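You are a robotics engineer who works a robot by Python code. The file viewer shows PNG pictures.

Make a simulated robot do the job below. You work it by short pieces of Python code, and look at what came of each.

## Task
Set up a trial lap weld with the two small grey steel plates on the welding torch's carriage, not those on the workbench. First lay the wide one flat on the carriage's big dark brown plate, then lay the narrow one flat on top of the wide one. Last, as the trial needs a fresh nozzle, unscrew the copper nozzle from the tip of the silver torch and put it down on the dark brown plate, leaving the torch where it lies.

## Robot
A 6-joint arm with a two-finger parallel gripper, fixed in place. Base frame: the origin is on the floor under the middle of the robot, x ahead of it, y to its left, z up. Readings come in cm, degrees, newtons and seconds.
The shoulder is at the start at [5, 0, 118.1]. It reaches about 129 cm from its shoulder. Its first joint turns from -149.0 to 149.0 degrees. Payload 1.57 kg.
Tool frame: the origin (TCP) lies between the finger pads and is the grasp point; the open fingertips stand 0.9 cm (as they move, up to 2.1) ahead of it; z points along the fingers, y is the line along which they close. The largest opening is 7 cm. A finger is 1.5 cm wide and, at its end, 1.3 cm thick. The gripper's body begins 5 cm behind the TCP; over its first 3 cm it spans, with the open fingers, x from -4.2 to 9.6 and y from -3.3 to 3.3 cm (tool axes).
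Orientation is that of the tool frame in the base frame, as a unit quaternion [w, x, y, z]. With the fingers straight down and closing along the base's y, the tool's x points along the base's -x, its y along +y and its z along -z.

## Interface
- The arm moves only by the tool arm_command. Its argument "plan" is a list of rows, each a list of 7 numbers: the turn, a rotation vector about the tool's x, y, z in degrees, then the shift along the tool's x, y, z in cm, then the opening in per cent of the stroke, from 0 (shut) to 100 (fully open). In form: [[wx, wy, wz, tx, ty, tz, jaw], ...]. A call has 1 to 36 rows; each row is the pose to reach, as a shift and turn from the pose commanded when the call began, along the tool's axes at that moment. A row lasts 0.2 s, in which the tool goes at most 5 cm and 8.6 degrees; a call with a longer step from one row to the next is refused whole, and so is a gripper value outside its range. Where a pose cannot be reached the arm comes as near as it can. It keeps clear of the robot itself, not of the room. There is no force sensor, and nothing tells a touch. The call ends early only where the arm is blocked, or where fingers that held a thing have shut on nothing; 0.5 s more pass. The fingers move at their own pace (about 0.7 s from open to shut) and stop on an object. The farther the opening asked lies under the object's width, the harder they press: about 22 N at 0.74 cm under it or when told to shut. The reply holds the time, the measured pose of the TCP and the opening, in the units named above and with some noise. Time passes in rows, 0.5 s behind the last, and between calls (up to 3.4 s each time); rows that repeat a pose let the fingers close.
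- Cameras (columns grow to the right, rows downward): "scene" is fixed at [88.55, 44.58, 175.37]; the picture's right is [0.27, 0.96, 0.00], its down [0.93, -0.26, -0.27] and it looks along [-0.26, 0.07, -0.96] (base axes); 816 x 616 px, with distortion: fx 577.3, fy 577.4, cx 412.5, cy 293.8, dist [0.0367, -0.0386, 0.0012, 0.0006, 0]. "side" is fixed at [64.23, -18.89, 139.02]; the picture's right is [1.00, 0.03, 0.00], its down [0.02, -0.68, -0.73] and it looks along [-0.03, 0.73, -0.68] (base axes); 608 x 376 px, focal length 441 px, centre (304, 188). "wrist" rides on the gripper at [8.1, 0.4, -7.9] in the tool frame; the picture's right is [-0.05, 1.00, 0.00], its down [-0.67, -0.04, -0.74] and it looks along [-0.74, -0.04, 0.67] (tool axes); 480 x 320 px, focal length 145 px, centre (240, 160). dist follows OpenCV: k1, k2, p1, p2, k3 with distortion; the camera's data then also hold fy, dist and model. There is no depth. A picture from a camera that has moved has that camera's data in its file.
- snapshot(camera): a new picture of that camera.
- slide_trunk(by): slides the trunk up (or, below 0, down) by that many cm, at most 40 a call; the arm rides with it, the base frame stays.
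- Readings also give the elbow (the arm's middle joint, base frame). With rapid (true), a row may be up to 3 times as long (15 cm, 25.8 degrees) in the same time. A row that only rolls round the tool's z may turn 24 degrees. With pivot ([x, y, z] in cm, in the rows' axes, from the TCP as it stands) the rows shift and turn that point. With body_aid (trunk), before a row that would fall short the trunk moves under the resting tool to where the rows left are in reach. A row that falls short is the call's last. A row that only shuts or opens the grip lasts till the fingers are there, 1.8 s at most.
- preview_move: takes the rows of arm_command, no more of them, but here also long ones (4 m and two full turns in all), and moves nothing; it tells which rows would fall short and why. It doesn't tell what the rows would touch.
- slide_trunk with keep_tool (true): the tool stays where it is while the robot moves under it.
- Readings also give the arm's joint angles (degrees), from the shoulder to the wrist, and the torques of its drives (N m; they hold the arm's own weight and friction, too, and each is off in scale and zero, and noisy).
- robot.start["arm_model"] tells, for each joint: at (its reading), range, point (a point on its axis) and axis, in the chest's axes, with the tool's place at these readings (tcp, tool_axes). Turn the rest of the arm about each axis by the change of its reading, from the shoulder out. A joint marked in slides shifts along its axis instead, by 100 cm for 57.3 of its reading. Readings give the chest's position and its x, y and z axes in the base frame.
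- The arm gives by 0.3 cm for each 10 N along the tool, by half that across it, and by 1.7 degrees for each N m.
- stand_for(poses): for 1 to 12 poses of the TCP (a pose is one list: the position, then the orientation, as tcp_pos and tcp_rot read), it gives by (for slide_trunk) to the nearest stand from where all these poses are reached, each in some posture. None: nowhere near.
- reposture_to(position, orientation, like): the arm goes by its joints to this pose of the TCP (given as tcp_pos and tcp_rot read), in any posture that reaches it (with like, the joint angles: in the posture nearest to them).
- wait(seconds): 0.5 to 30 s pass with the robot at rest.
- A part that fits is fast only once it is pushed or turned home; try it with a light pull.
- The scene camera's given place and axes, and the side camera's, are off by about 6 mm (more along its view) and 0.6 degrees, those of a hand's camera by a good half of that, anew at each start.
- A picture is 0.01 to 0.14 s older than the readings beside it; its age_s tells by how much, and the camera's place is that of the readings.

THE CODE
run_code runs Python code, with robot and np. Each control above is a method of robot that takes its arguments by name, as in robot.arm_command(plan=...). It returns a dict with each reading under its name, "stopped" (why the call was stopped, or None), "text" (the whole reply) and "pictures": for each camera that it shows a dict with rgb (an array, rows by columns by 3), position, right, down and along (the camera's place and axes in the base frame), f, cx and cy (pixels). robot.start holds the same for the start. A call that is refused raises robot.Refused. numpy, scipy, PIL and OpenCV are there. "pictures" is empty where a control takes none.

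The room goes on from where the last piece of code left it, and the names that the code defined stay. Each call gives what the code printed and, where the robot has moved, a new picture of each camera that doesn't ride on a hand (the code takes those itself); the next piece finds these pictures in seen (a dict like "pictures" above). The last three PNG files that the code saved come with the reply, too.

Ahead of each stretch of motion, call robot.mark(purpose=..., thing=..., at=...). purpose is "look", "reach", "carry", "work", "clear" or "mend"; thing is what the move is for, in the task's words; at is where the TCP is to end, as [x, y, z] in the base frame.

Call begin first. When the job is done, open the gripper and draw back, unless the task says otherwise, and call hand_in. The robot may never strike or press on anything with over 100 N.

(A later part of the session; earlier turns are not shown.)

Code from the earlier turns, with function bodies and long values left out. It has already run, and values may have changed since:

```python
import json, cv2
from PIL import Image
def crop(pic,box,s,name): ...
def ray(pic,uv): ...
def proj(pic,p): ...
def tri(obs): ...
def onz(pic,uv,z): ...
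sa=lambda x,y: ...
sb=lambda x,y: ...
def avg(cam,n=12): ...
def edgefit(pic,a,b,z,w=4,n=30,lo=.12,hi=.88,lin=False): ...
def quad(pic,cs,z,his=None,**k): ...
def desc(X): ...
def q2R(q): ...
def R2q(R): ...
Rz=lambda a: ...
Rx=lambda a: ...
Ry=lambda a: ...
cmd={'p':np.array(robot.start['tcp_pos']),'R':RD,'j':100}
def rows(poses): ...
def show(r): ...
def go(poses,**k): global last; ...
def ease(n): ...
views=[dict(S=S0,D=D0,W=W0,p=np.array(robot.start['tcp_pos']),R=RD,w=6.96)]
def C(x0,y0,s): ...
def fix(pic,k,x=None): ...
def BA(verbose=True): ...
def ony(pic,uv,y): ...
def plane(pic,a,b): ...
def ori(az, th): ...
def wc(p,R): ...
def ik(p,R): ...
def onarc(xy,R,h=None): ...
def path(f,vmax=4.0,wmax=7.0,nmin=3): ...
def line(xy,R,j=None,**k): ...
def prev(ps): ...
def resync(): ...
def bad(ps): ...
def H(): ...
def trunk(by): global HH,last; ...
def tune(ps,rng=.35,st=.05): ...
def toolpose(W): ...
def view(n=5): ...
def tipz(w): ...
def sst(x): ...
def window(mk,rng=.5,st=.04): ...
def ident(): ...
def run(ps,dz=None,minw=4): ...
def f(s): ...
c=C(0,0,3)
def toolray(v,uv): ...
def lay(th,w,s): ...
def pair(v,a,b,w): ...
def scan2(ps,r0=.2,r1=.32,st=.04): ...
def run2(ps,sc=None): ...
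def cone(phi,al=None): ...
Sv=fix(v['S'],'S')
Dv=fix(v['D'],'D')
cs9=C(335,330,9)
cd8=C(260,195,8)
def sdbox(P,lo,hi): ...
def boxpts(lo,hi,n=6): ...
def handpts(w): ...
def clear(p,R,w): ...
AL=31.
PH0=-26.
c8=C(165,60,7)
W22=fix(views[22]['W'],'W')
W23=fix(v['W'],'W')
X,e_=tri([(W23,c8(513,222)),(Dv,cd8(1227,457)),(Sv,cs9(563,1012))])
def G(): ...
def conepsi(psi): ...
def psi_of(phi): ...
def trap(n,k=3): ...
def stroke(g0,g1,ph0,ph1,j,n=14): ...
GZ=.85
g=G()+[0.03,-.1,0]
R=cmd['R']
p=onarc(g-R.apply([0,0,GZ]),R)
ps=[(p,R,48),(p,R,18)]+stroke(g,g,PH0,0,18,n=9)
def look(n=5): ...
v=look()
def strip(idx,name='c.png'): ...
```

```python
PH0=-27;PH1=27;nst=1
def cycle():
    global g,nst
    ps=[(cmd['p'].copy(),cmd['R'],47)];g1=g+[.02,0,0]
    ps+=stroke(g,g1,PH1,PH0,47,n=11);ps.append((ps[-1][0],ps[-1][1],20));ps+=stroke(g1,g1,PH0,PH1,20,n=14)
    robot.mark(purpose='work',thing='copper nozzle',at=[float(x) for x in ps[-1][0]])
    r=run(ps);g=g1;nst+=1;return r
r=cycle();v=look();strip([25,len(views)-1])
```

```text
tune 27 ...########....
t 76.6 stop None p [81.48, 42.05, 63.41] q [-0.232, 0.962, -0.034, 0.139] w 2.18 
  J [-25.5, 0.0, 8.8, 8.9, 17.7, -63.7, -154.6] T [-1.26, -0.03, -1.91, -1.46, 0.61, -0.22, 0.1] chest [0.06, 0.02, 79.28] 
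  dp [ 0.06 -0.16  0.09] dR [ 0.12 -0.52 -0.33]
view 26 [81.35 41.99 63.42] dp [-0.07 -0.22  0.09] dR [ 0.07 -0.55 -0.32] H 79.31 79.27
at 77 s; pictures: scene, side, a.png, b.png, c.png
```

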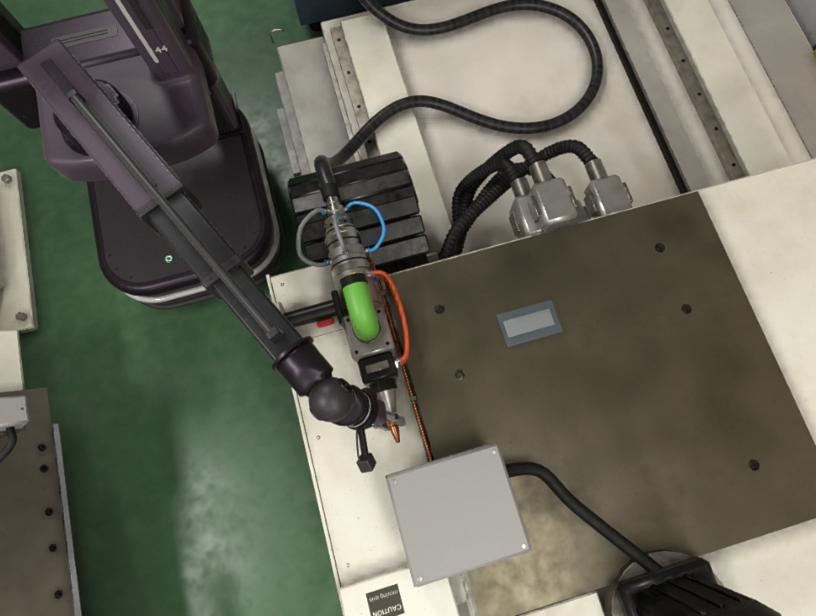

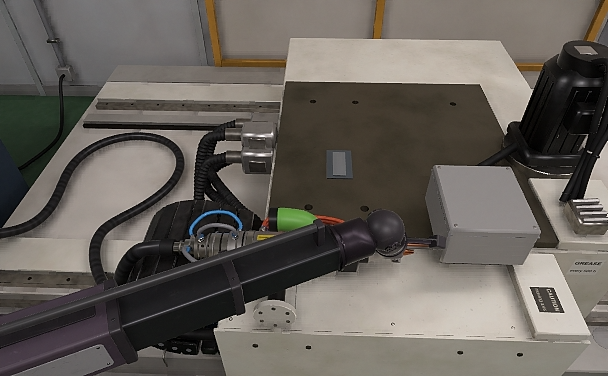

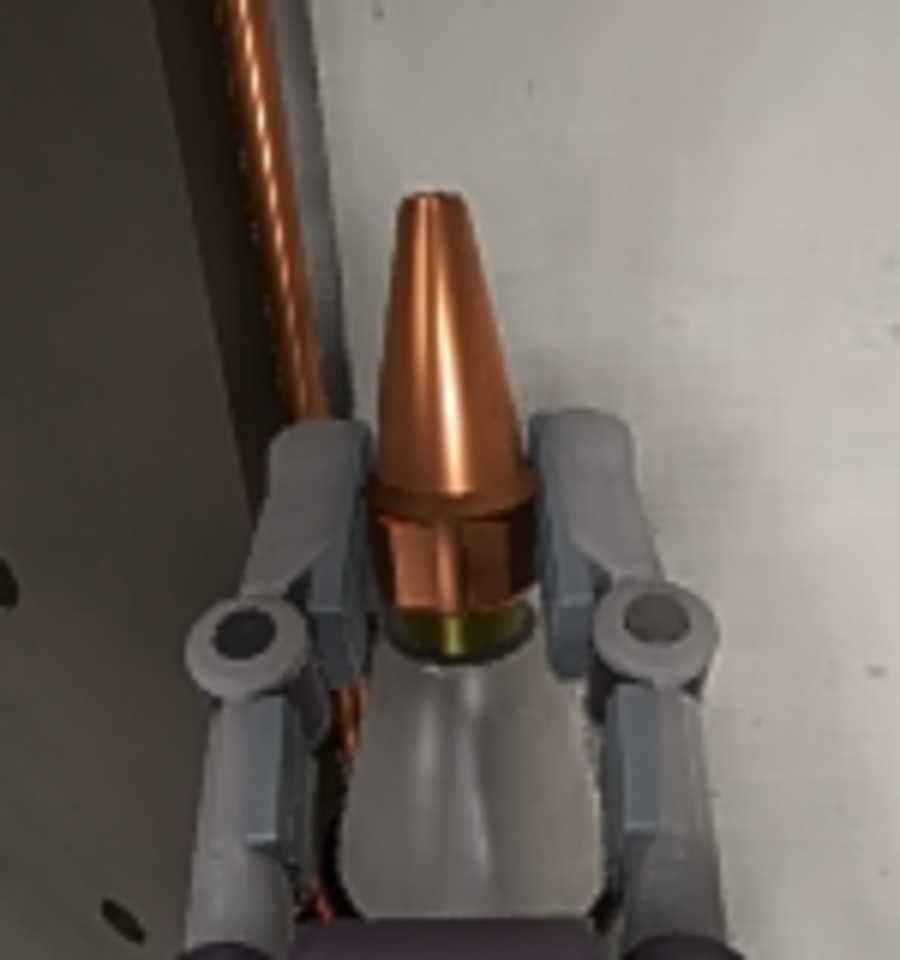

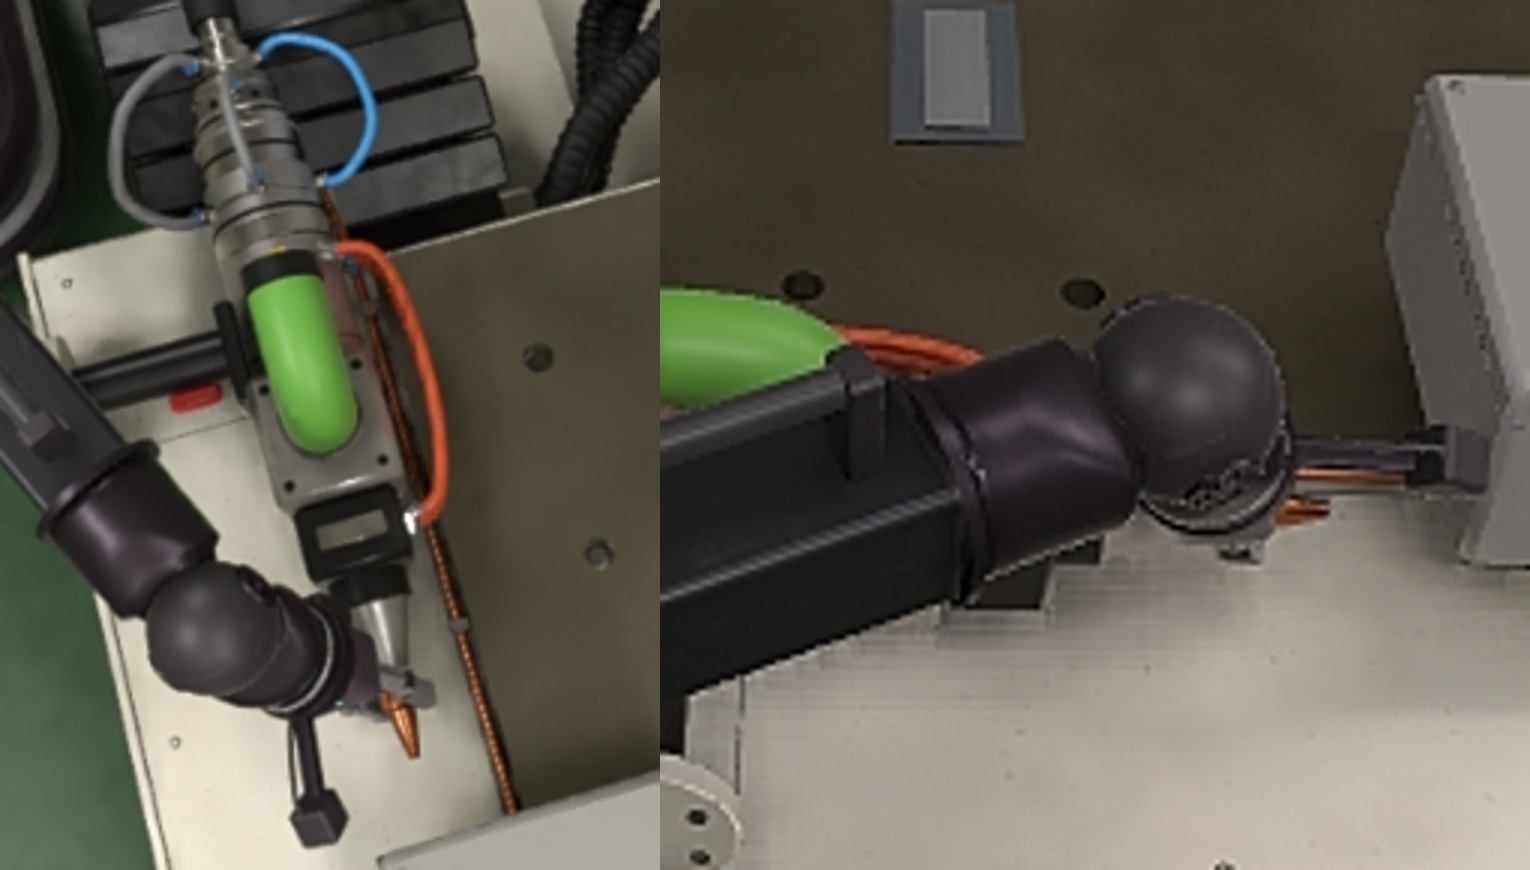

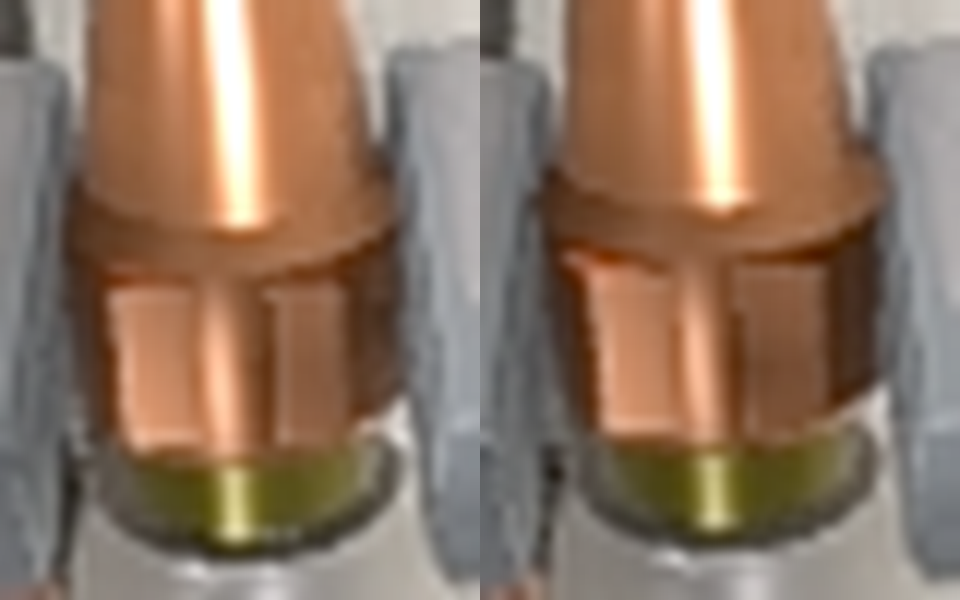

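```python
def shift(k,cam,box,ref=25,m=6):
    x0,y0,x1,y1=box;up=lambda a:cv2.resize(a.astype(np.float32),None,fx=10,fy=10,interpolation=cv2.INTER_CUBIC)
    T=up(views[ref][cam]['f32'][y0-m:y1+m,x0-m:x1+m])[10*m:-10*m,10*m:-10*m];I=up(views[k][cam]['f32'][y0-m:y1+m,x0-m:x1+m])
    _,mx,_,loc=cv2.minMaxLoc(cv2.matchTemplate(I,T,cv2.TM_CCOEFF_NORMED));return np.array([loc[0]/10-m,loc[1]/10-m,mx])
def meas(k):
    print(k,'tipW',shift(k,'W',(227,89,248,103)),'collarW',shift(k,'W',(230,140,252,149)),'coneW',shift(k,'W',(229,166,255,178)),'tipD',shift(k,'D',(407,248,417,257),m=4),'tipS',shift(k,'S',(391,434,403,446),m=4),'torchS',shift(k,'S',(352,330,392,375)))
meas(26)
r=cycle();v=look();meas(len(views)-1);strip([25,26,27])
```

```text
26 tipW [ 0.   -2.    0.99] collarW [ 0.   -1.6   0.99] coneW [-0.1  -1.    0.99] tipD [0.2  0.   0.98] tipS [0.  0.2 1. ] torchS [0.1 0.2 1. ]
tune 27 ...#########...
t 83.3 stop None p [81.52, 42.02, 63.41] q [-0.233, 0.962, -0.034, 0.139] w 2.18 
  J [-25.5, 0.0, 8.8, 8.9, 17.8, -63.7, -154.7] T [-1.7, -0.03, -1.64, -1.29, 0.84, 0.02, 0.05] chest [0.07, 0.02, 79.27] 
  dp [ 0.08 -0.19  0.09] dR [ 0.24 -0.53 -0.31]
view 27 [81.38 41.97 63.41] dp [-0.06 -0.24  0.09] dR [ 0.18 -0.5  -0.3 ] H 79.29 79.27
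27 tipW [ 0. -2.  1.] collarW [ 0.   -1.7   0.98] coneW [-0.1  -0.9   0.98] tipD [0.3  0.   0.98] tipS [0.   0.5  0.99] torchS [0.   0.4  0.99]
at 83 s; pictures: scene, side, a.png, b.png, c.png
```

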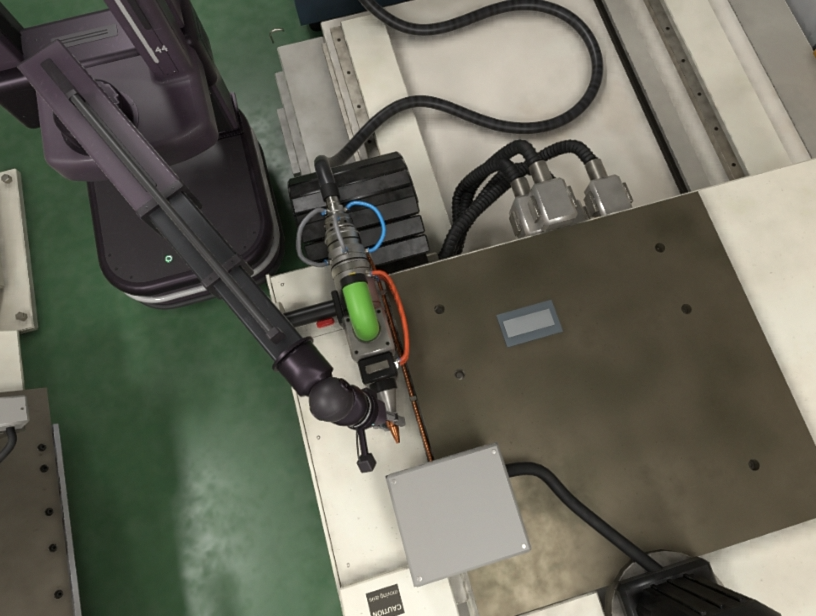

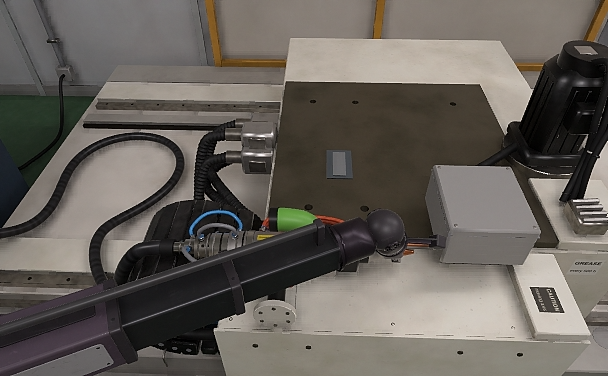

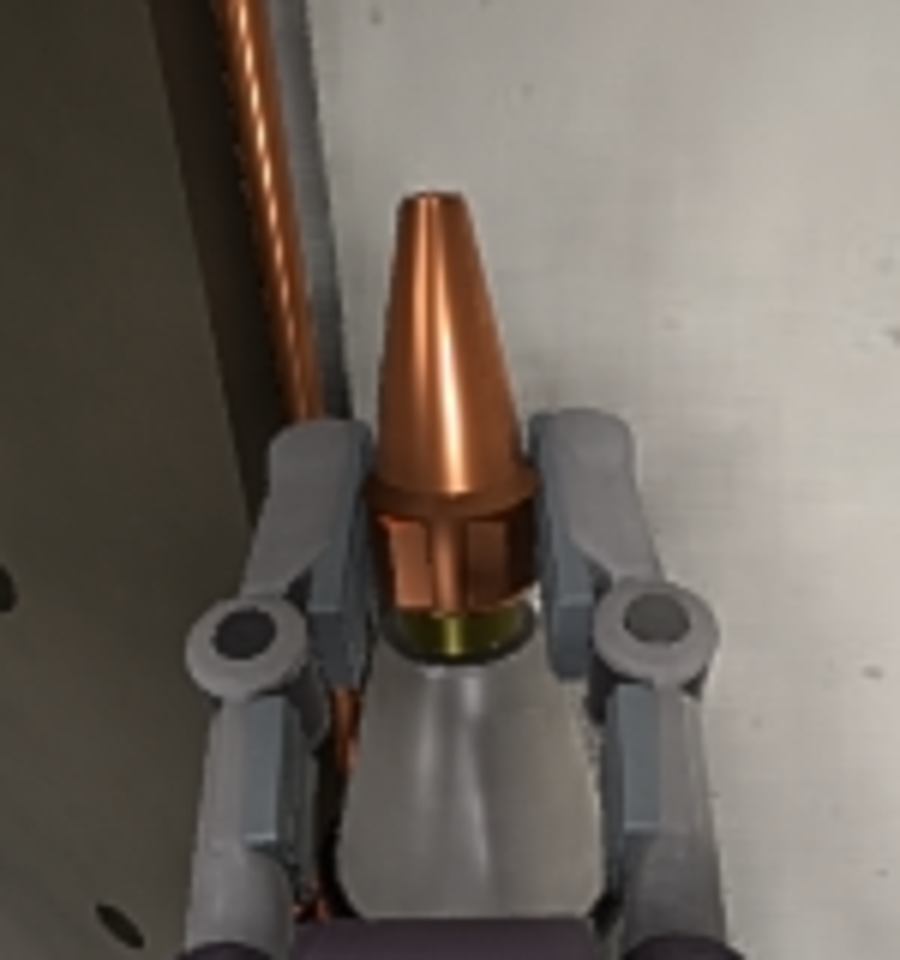

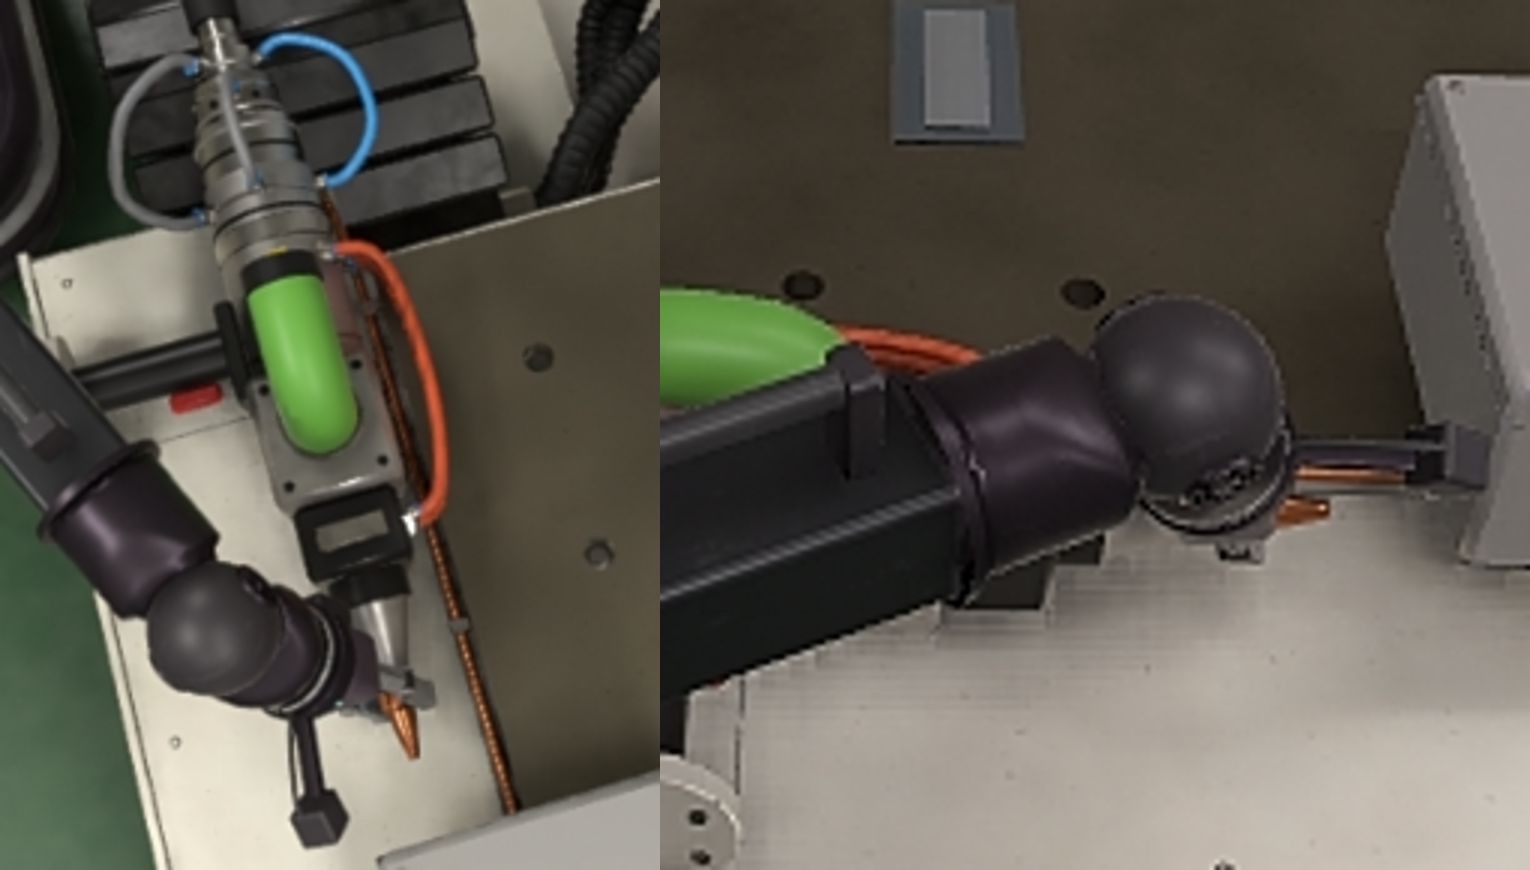

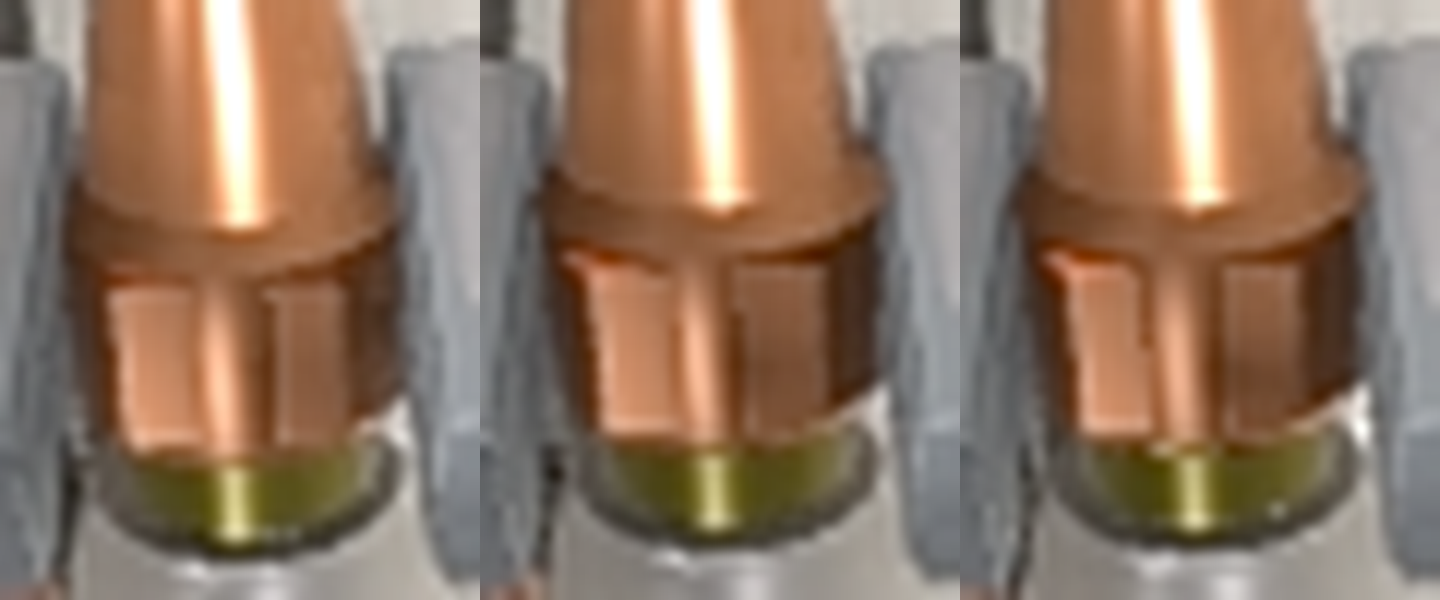

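```python
g1=g+[.03,0,0]
ps=[(cmd['p'].copy(),cmd['R'],46)]+stroke(g,g1,27,-21,46,n=10);ps.append((ps[-1][0],ps[-1][1],20));ps+=stroke(g1,g1,-21,5,20,n=7)
robot.mark(purpose='work',thing='copper nozzle',at=[float(x) for x in g1-cone(24).apply([0,0,GZ])])
r=run(ps);g=g1
v=view()
r=run(stroke(g,g,5,24,20,n=6));nst+=1
v=look();meas(len(views)-1);strip([27,28,29])
```

```text
tune 19 ...##########..
t 88.5 stop None p [81.33, 42.49, 63.34] q [-0.042, 0.964, -0.013, 0.264] w 2.18 
  J [-31.6, 0.0, 8.6, 8.7, -13.3, -61.7, -143.5] T [1.74, -0.03, 3.18, 2.52, -0.93, 2.4, -0.02] chest [-0.02, 0.1, 79.31] 
  dp [ 0.06 -0.03  0.02] dR [ 0.03  0.01 -0.17]
view 28 [81.23 42.33 63.23] dp [-0.04 -0.19 -0.09] dR [ 0.12 -0.02  0.04] H 79.18 79.27
tune 6 ...##########..
t 90.0 stop None p [81.49, 42.23, 63.24] q [-0.204, 0.962, -0.038, 0.177] w 2.18 
  J [-26.7, 0.0, 8.6, 8.7, 11.9, -60.7, -151.9] T [-2.08, -0.03, -1.36, -1.03, 0.79, 0.34, 0.07] chest [-0.02, 0.08, 79.33] 
  dp [ 0.08 -0.03 -0.08] dR [-0.05 -0.55 -0.3 ]
view 29 [81.5  42.15 63.35] dp [ 0.09 -0.11  0.03] dR [ 0.05 -0.58 -0.27] H 79.23 79.27
29 tipW [ 0.1  -2.4   0.97] collarW [ 0.2  -2.9   0.97] coneW [ 0.5  -0.7   0.87] tipD [ 0.7 -0.1  0.9] tipS [0.3  0.5  0.99] torchS [0.4  0.3  0.98]
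at 90 s; pictures: scene, side, a.png, b.png, c.png
```

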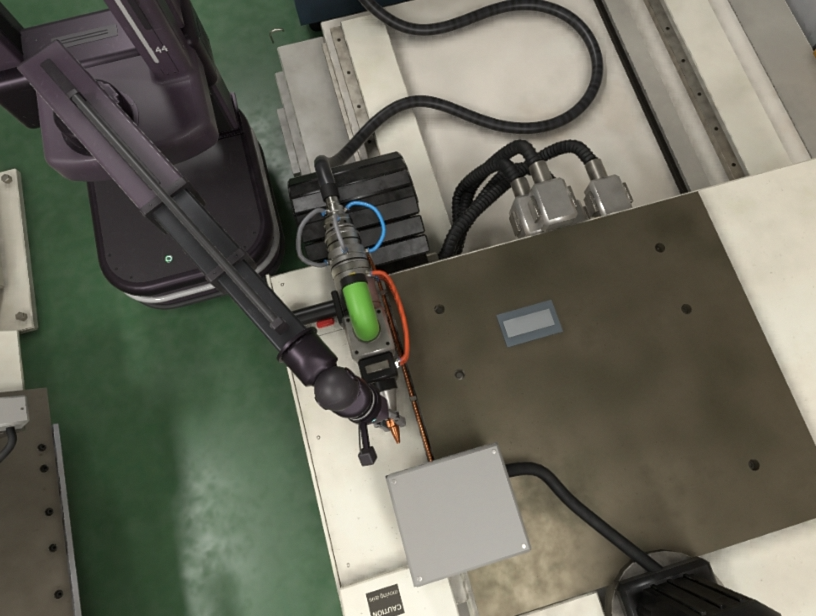

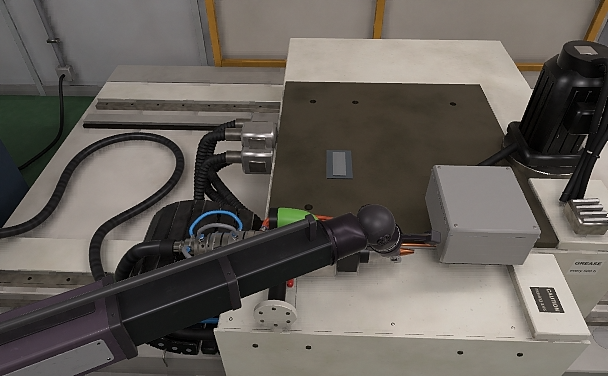

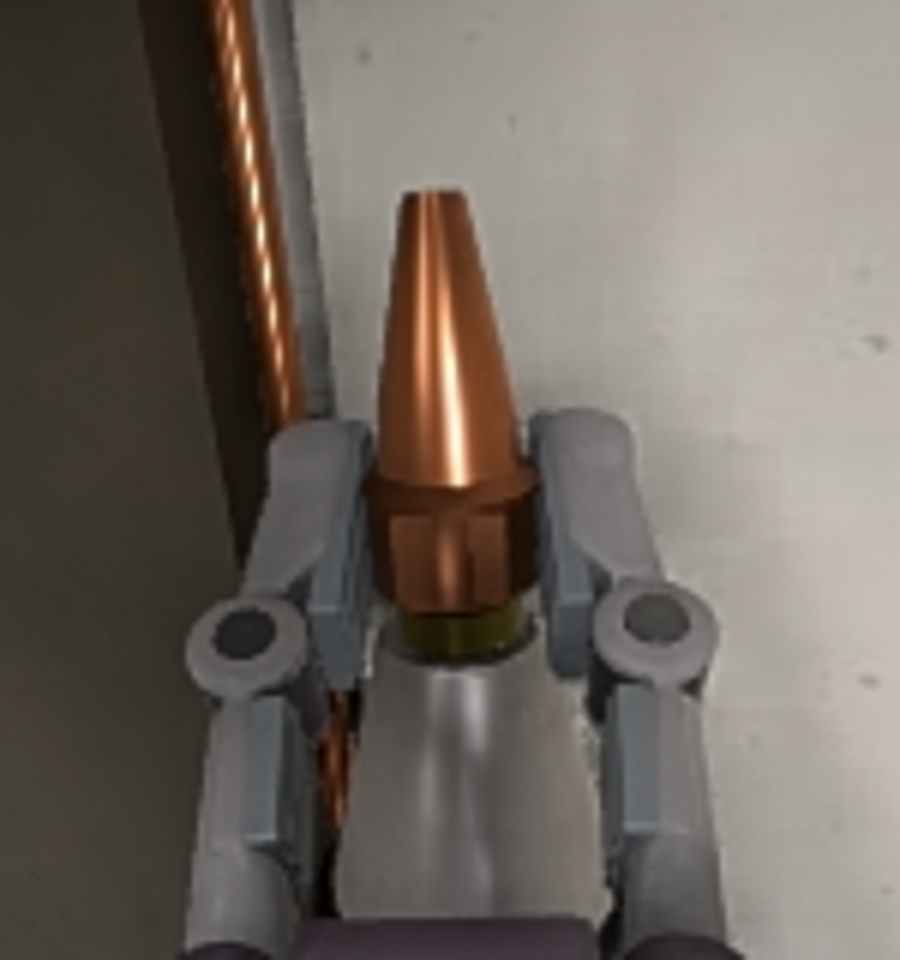

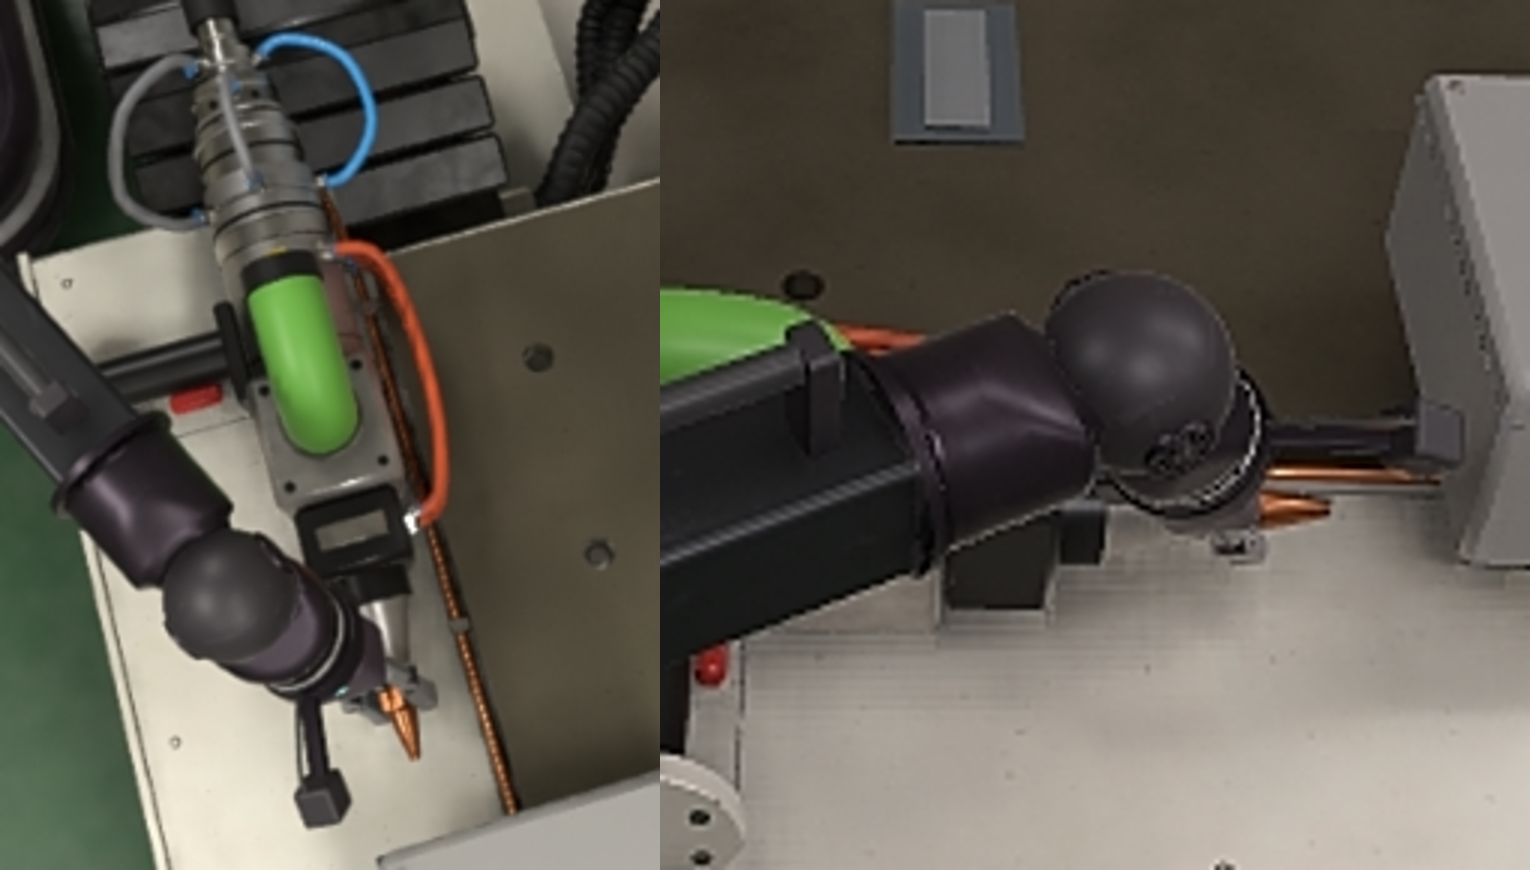

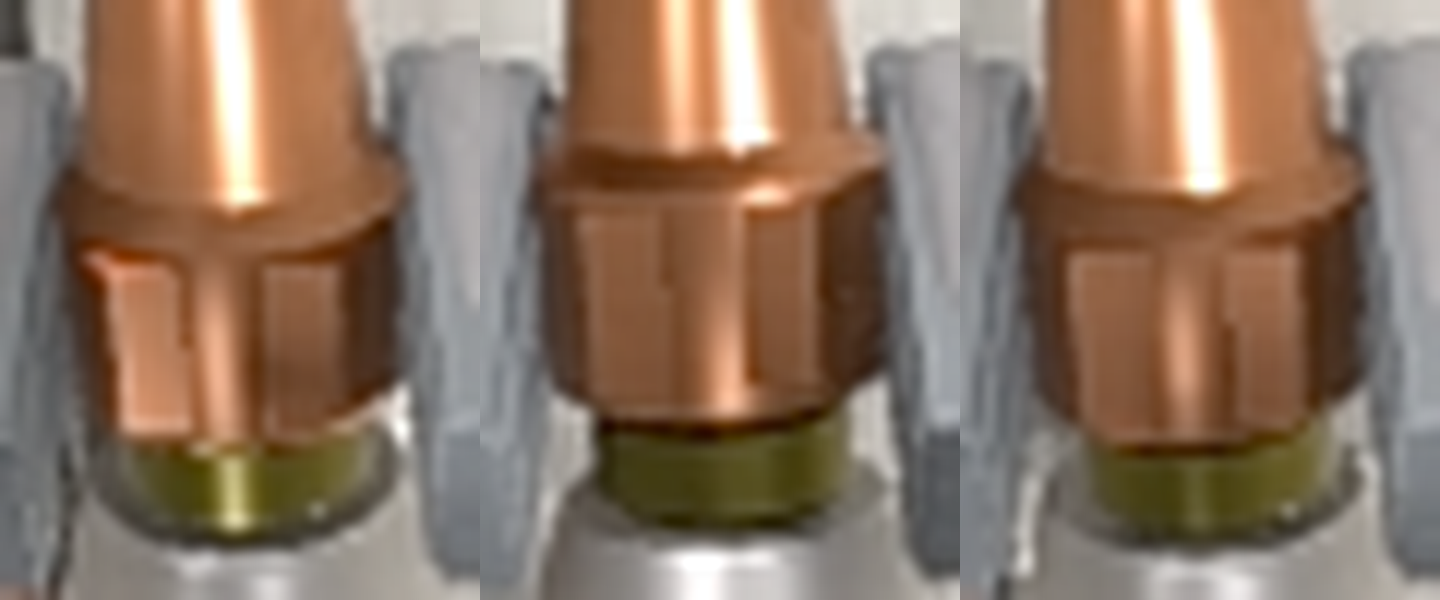

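```python
PH0=-22;PH1=24
def cycle():
    global g,nst
    ps=[(cmd['p'].copy(),cmd['R'],46)];g1=g+[.02,0,0]
    ps+=stroke(g,g1,PH1,PH0,46,n=9);ps.append((ps[-1][0],ps[-1][1],20));ps+=stroke(g1,g1,PH0,PH1,20,n=11)
    robot.mark(purpose='work',thing='copper nozzle',at=[float(x) for x in ps[-1][0]])
    r=run(ps);g=g1;nst+=1;return r
def attached(r,k,ref):
    tw=shift(k,'W',(227,88,248,102),ref);cw_=shift(k,'W',(229,166,255,178),ref);td=shift(k,'D',(405,248,417,257),ref,4);ts=shift(k,'S',(391,434,403,446),ref,4);to=shift(k,'S',(352,330,392,368),ref)
    T=r['joint torques'];load=abs(T[0])+abs(T[2])+abs(T[3])
    print('stroke',nst,'tipW',tw,'coneW',cw_,'tipD',td,'tipS',ts,'torch',to,'load',round(load,2))
    return load>2.2 and abs(td[1])<.55 and abs(tw[1]-1.8*cw_[1])<1.5 and tw[2]>.97 and 2.1<r['gripper_width']<2.35
for i in range(3):
    r=cycle();v=look();k=len(views)-1
    if not attached(r,k,k-1): print('CHECK');break
strip(list(range(29,k+1)))
```

```text
tune 22 ..##########...
t 95.6 stop None p [81.51, 42.17, 63.36] q [-0.205, 0.962, -0.037, 0.175] w 2.18 
  J [-26.6, 0.0, 8.6, 8.7, 12.1, -60.9, -152.1] T [2.7, -0.03, -1.15, -0.87, 0.04, 0.72, 0.08] chest [-0.02, 0.1, 79.35] 
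  dp [ 0.08 -0.09  0.04] dR [ 0.05 -0.36 -0.12]
view 30 [81.48 42.   63.4 ] dp [ 0.05 -0.26  0.08] dR [-0.03 -0.36 -0.09] H 79.32 79.27
stroke 5 tipW [0.  0.8 1. ] coneW [-0.1   0.7   0.99] tipD [0.   0.   0.97] tipS [-0.1   0.2   0.99] torch [-0.1  0.   1. ] load 4.72
tune 22 ...#########...
t 101.2 stop None p [81.49, 42.18, 63.34] q [-0.205, 0.962, -0.037, 0.175] w 2.18 
  J [-26.6, 0.0, 8.6, 8.7, 12.1, -60.9, -152.1] T [0.86, -0.03, -2.29, -1.8, 0.3, 0.42, -0.06] chest [-0.01, 0.1, 79.34] 
  dp [ 0.04 -0.08  0.02] dR [ 0.05 -0.36 -0.12]
view 31 [81.46 42.01 63.38] dp [ 0.01 -0.25  0.06] dR [ 0.01 -0.32 -0.09] H 79.29 79.27
stroke 6 tipW [-0.1  -0.8   0.99] coneW [ 0.1  -0.2   0.99] tipD [0.   0.   0.99] tipS [0. 0. 1.] torch [0.  0.1 1. ] load 4.95
tune 22 ...##########..
t 106.8 stop None p [81.57, 42.17, 63.32] q [-0.205, 0.962, -0.037, 0.174] w 2.18 
  J [-26.6, 0.0, 8.6, 8.7, 12.1, -61.0, -152.1] T [-0.14, -0.03, -0.32, -0.2, 0.25, 0.53, -0.08] chest [-0.03, 0.08, 79.34] 
  dp [ 0.1  -0.09 -0.  ] dR [ 0.06 -0.25 -0.1 ]
view 32 [81.5  42.02 63.32] dp [ 0.03 -0.24  0.  ] dR [-0.05 -0.33 -0.12] H 79.24 79.27
stroke 7 tipW [ 0.1  -0.7   0.99] coneW [-0.1  -0.1   0.99] tipD [0.1  0.1  0.91] tipS [-0.3   0.4   0.99] torch [-0.2  0.1  1. ] load 0.66
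CHECK
at 107 s; pictures: scene, side, a.png, b.png, c.png
```

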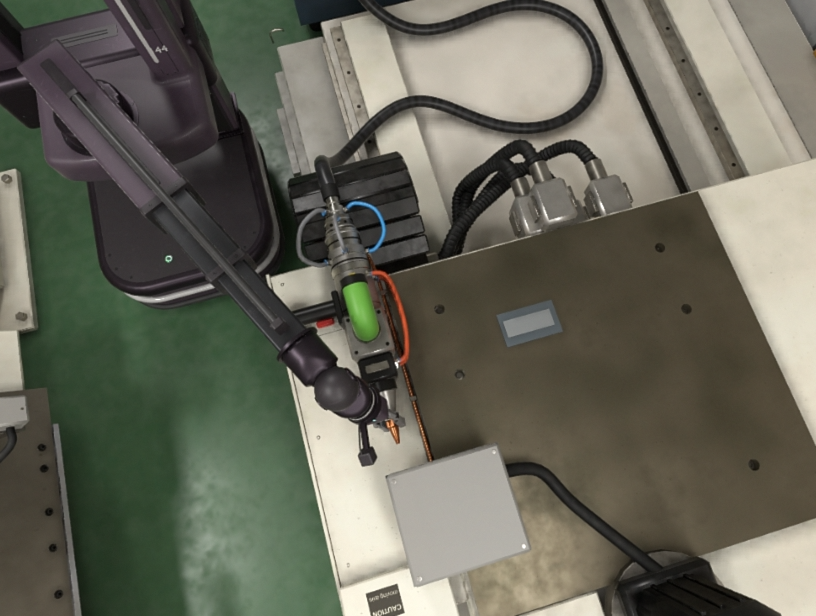

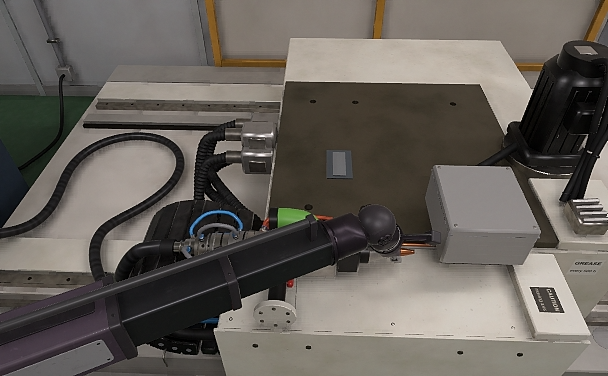

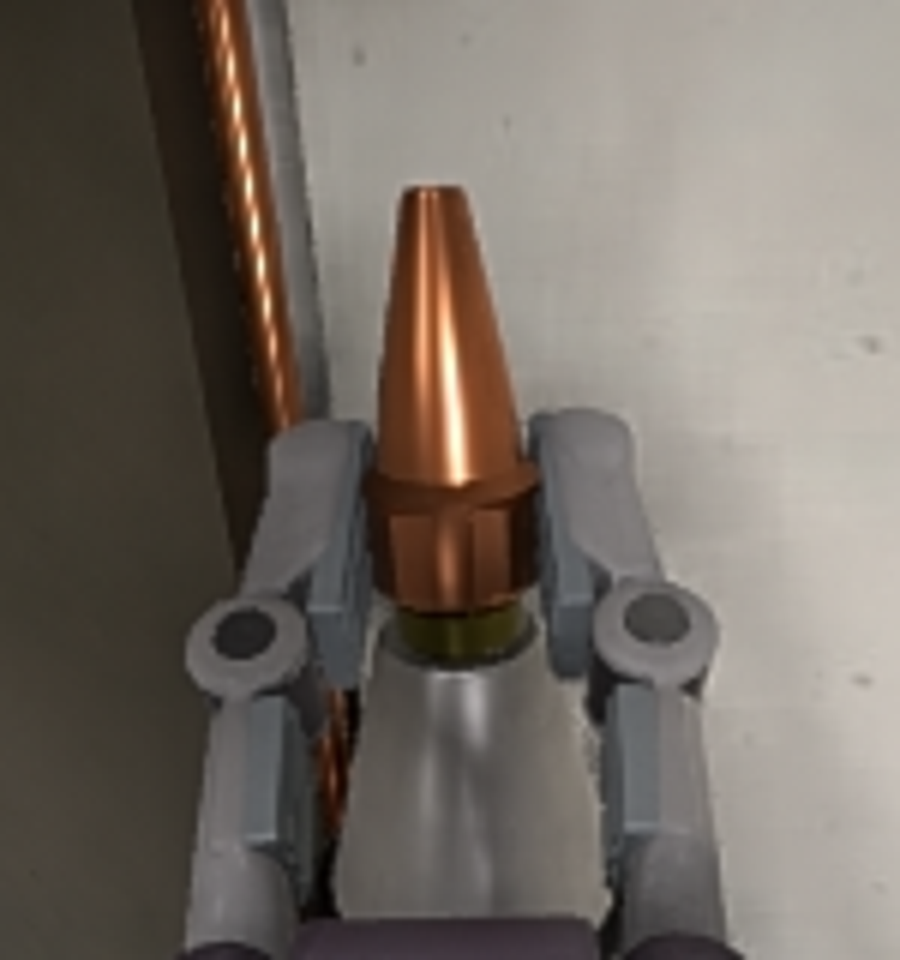

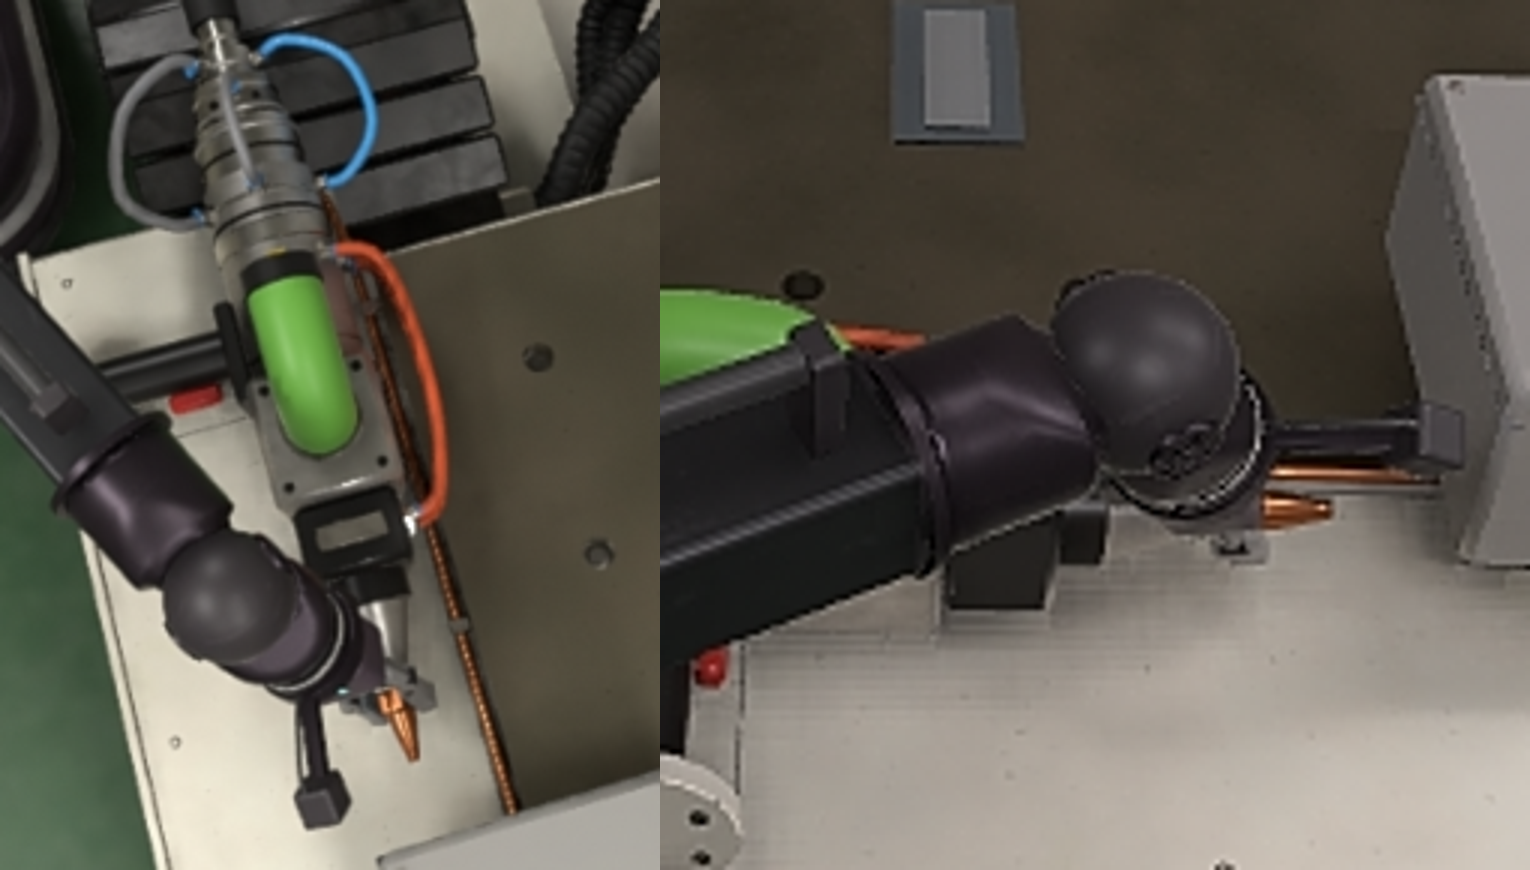

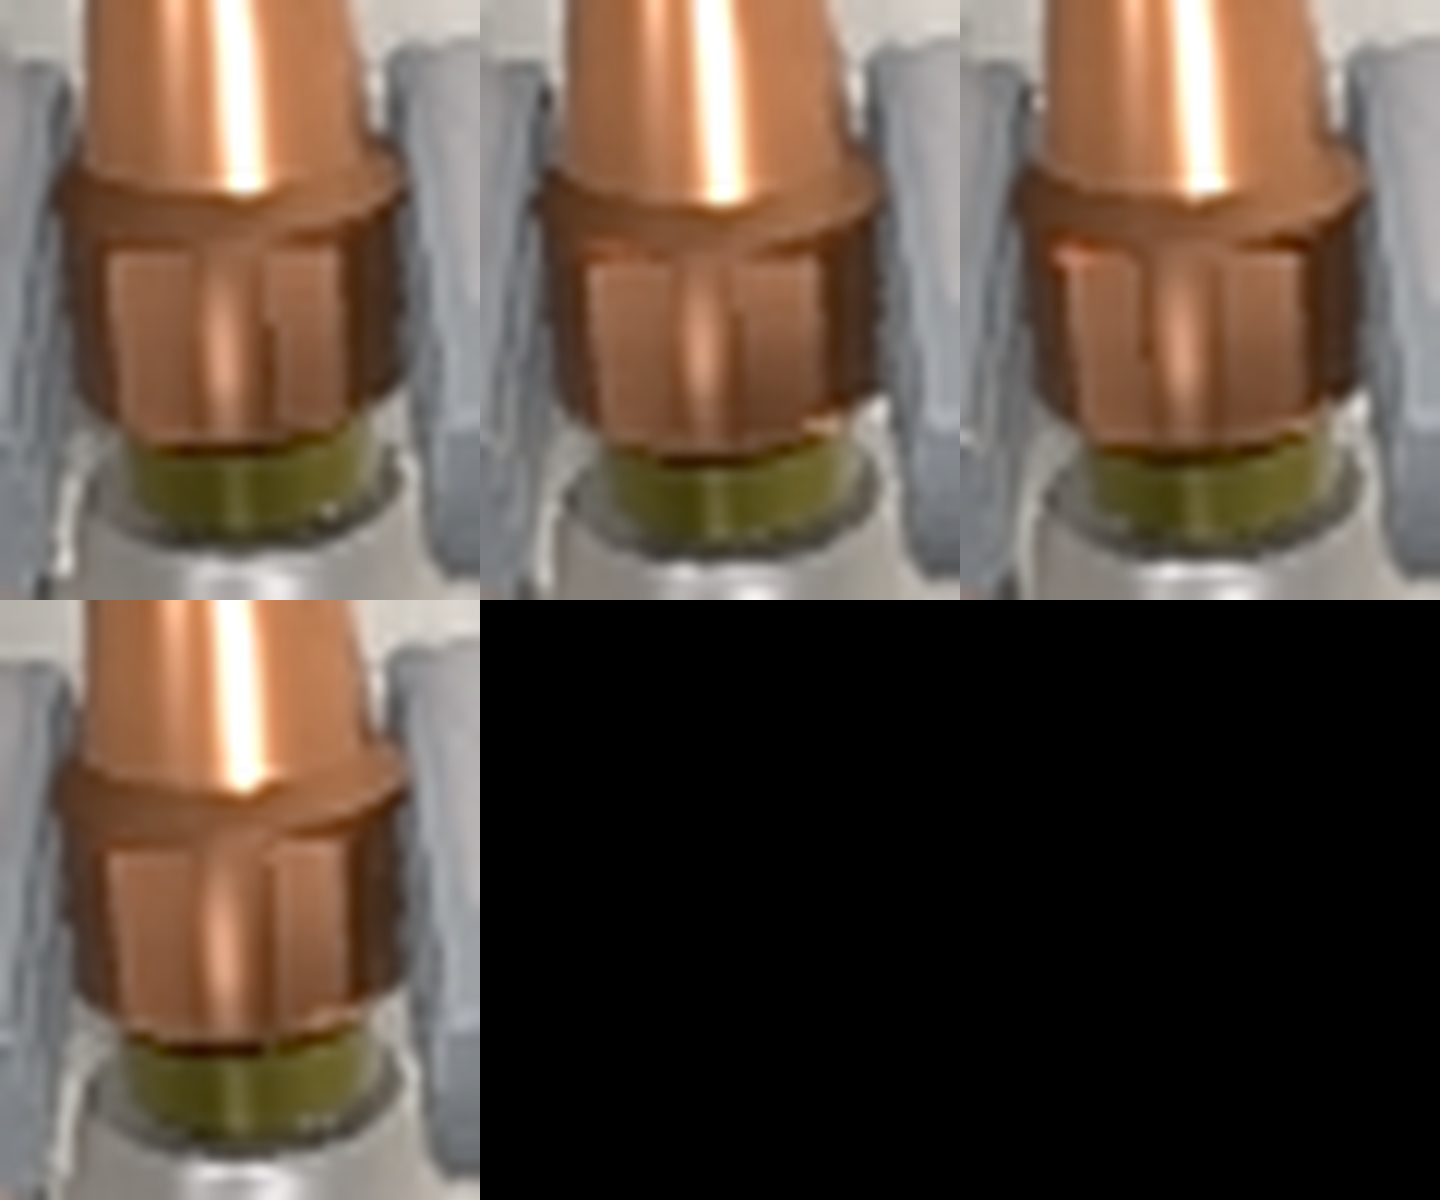

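```python
robot.mark(purpose='work',thing='copper nozzle',at=[float(x) for x in cmd['p']+[.2,0,0]])
r=go([(cmd['p']+[d,0,0],cmd['R'],20) for d in (.1,.2)])
v=look();k=len(views)-1;attached(r,k,k-1);strip([k-1,k])
```

```text
t 107.2 stop None p [81.57, 42.17, 63.32] q [-0.204, 0.963, -0.036, 0.174] w 2.18 
  J [-26.6, 0.0, 8.6, 8.7, 12.2, -61.1, -152.2] T [0.13, -0.03, 3.86, 3.1, 0.39, 1.54, -0.1] chest [-0.05, 0.07, 79.34] 
  dp [-0.1  -0.09 -0.  ] dR [-0.1  -0.25 -0.01]
view 33 [81.49 42.03 63.33] dp [-0.18 -0.23  0.  ] dR [-0.1  -0.26 -0.07] H 79.26 79.27
stroke 7 tipW [0. 0. 1.] coneW [-0.1  0.   1. ] tipD [0. 0. 1.] tipS [0. 0. 1.] torch [0. 0. 1.] load 7.09
at 107 s; pictures: scene, side, a.png, b.png, c.png
```

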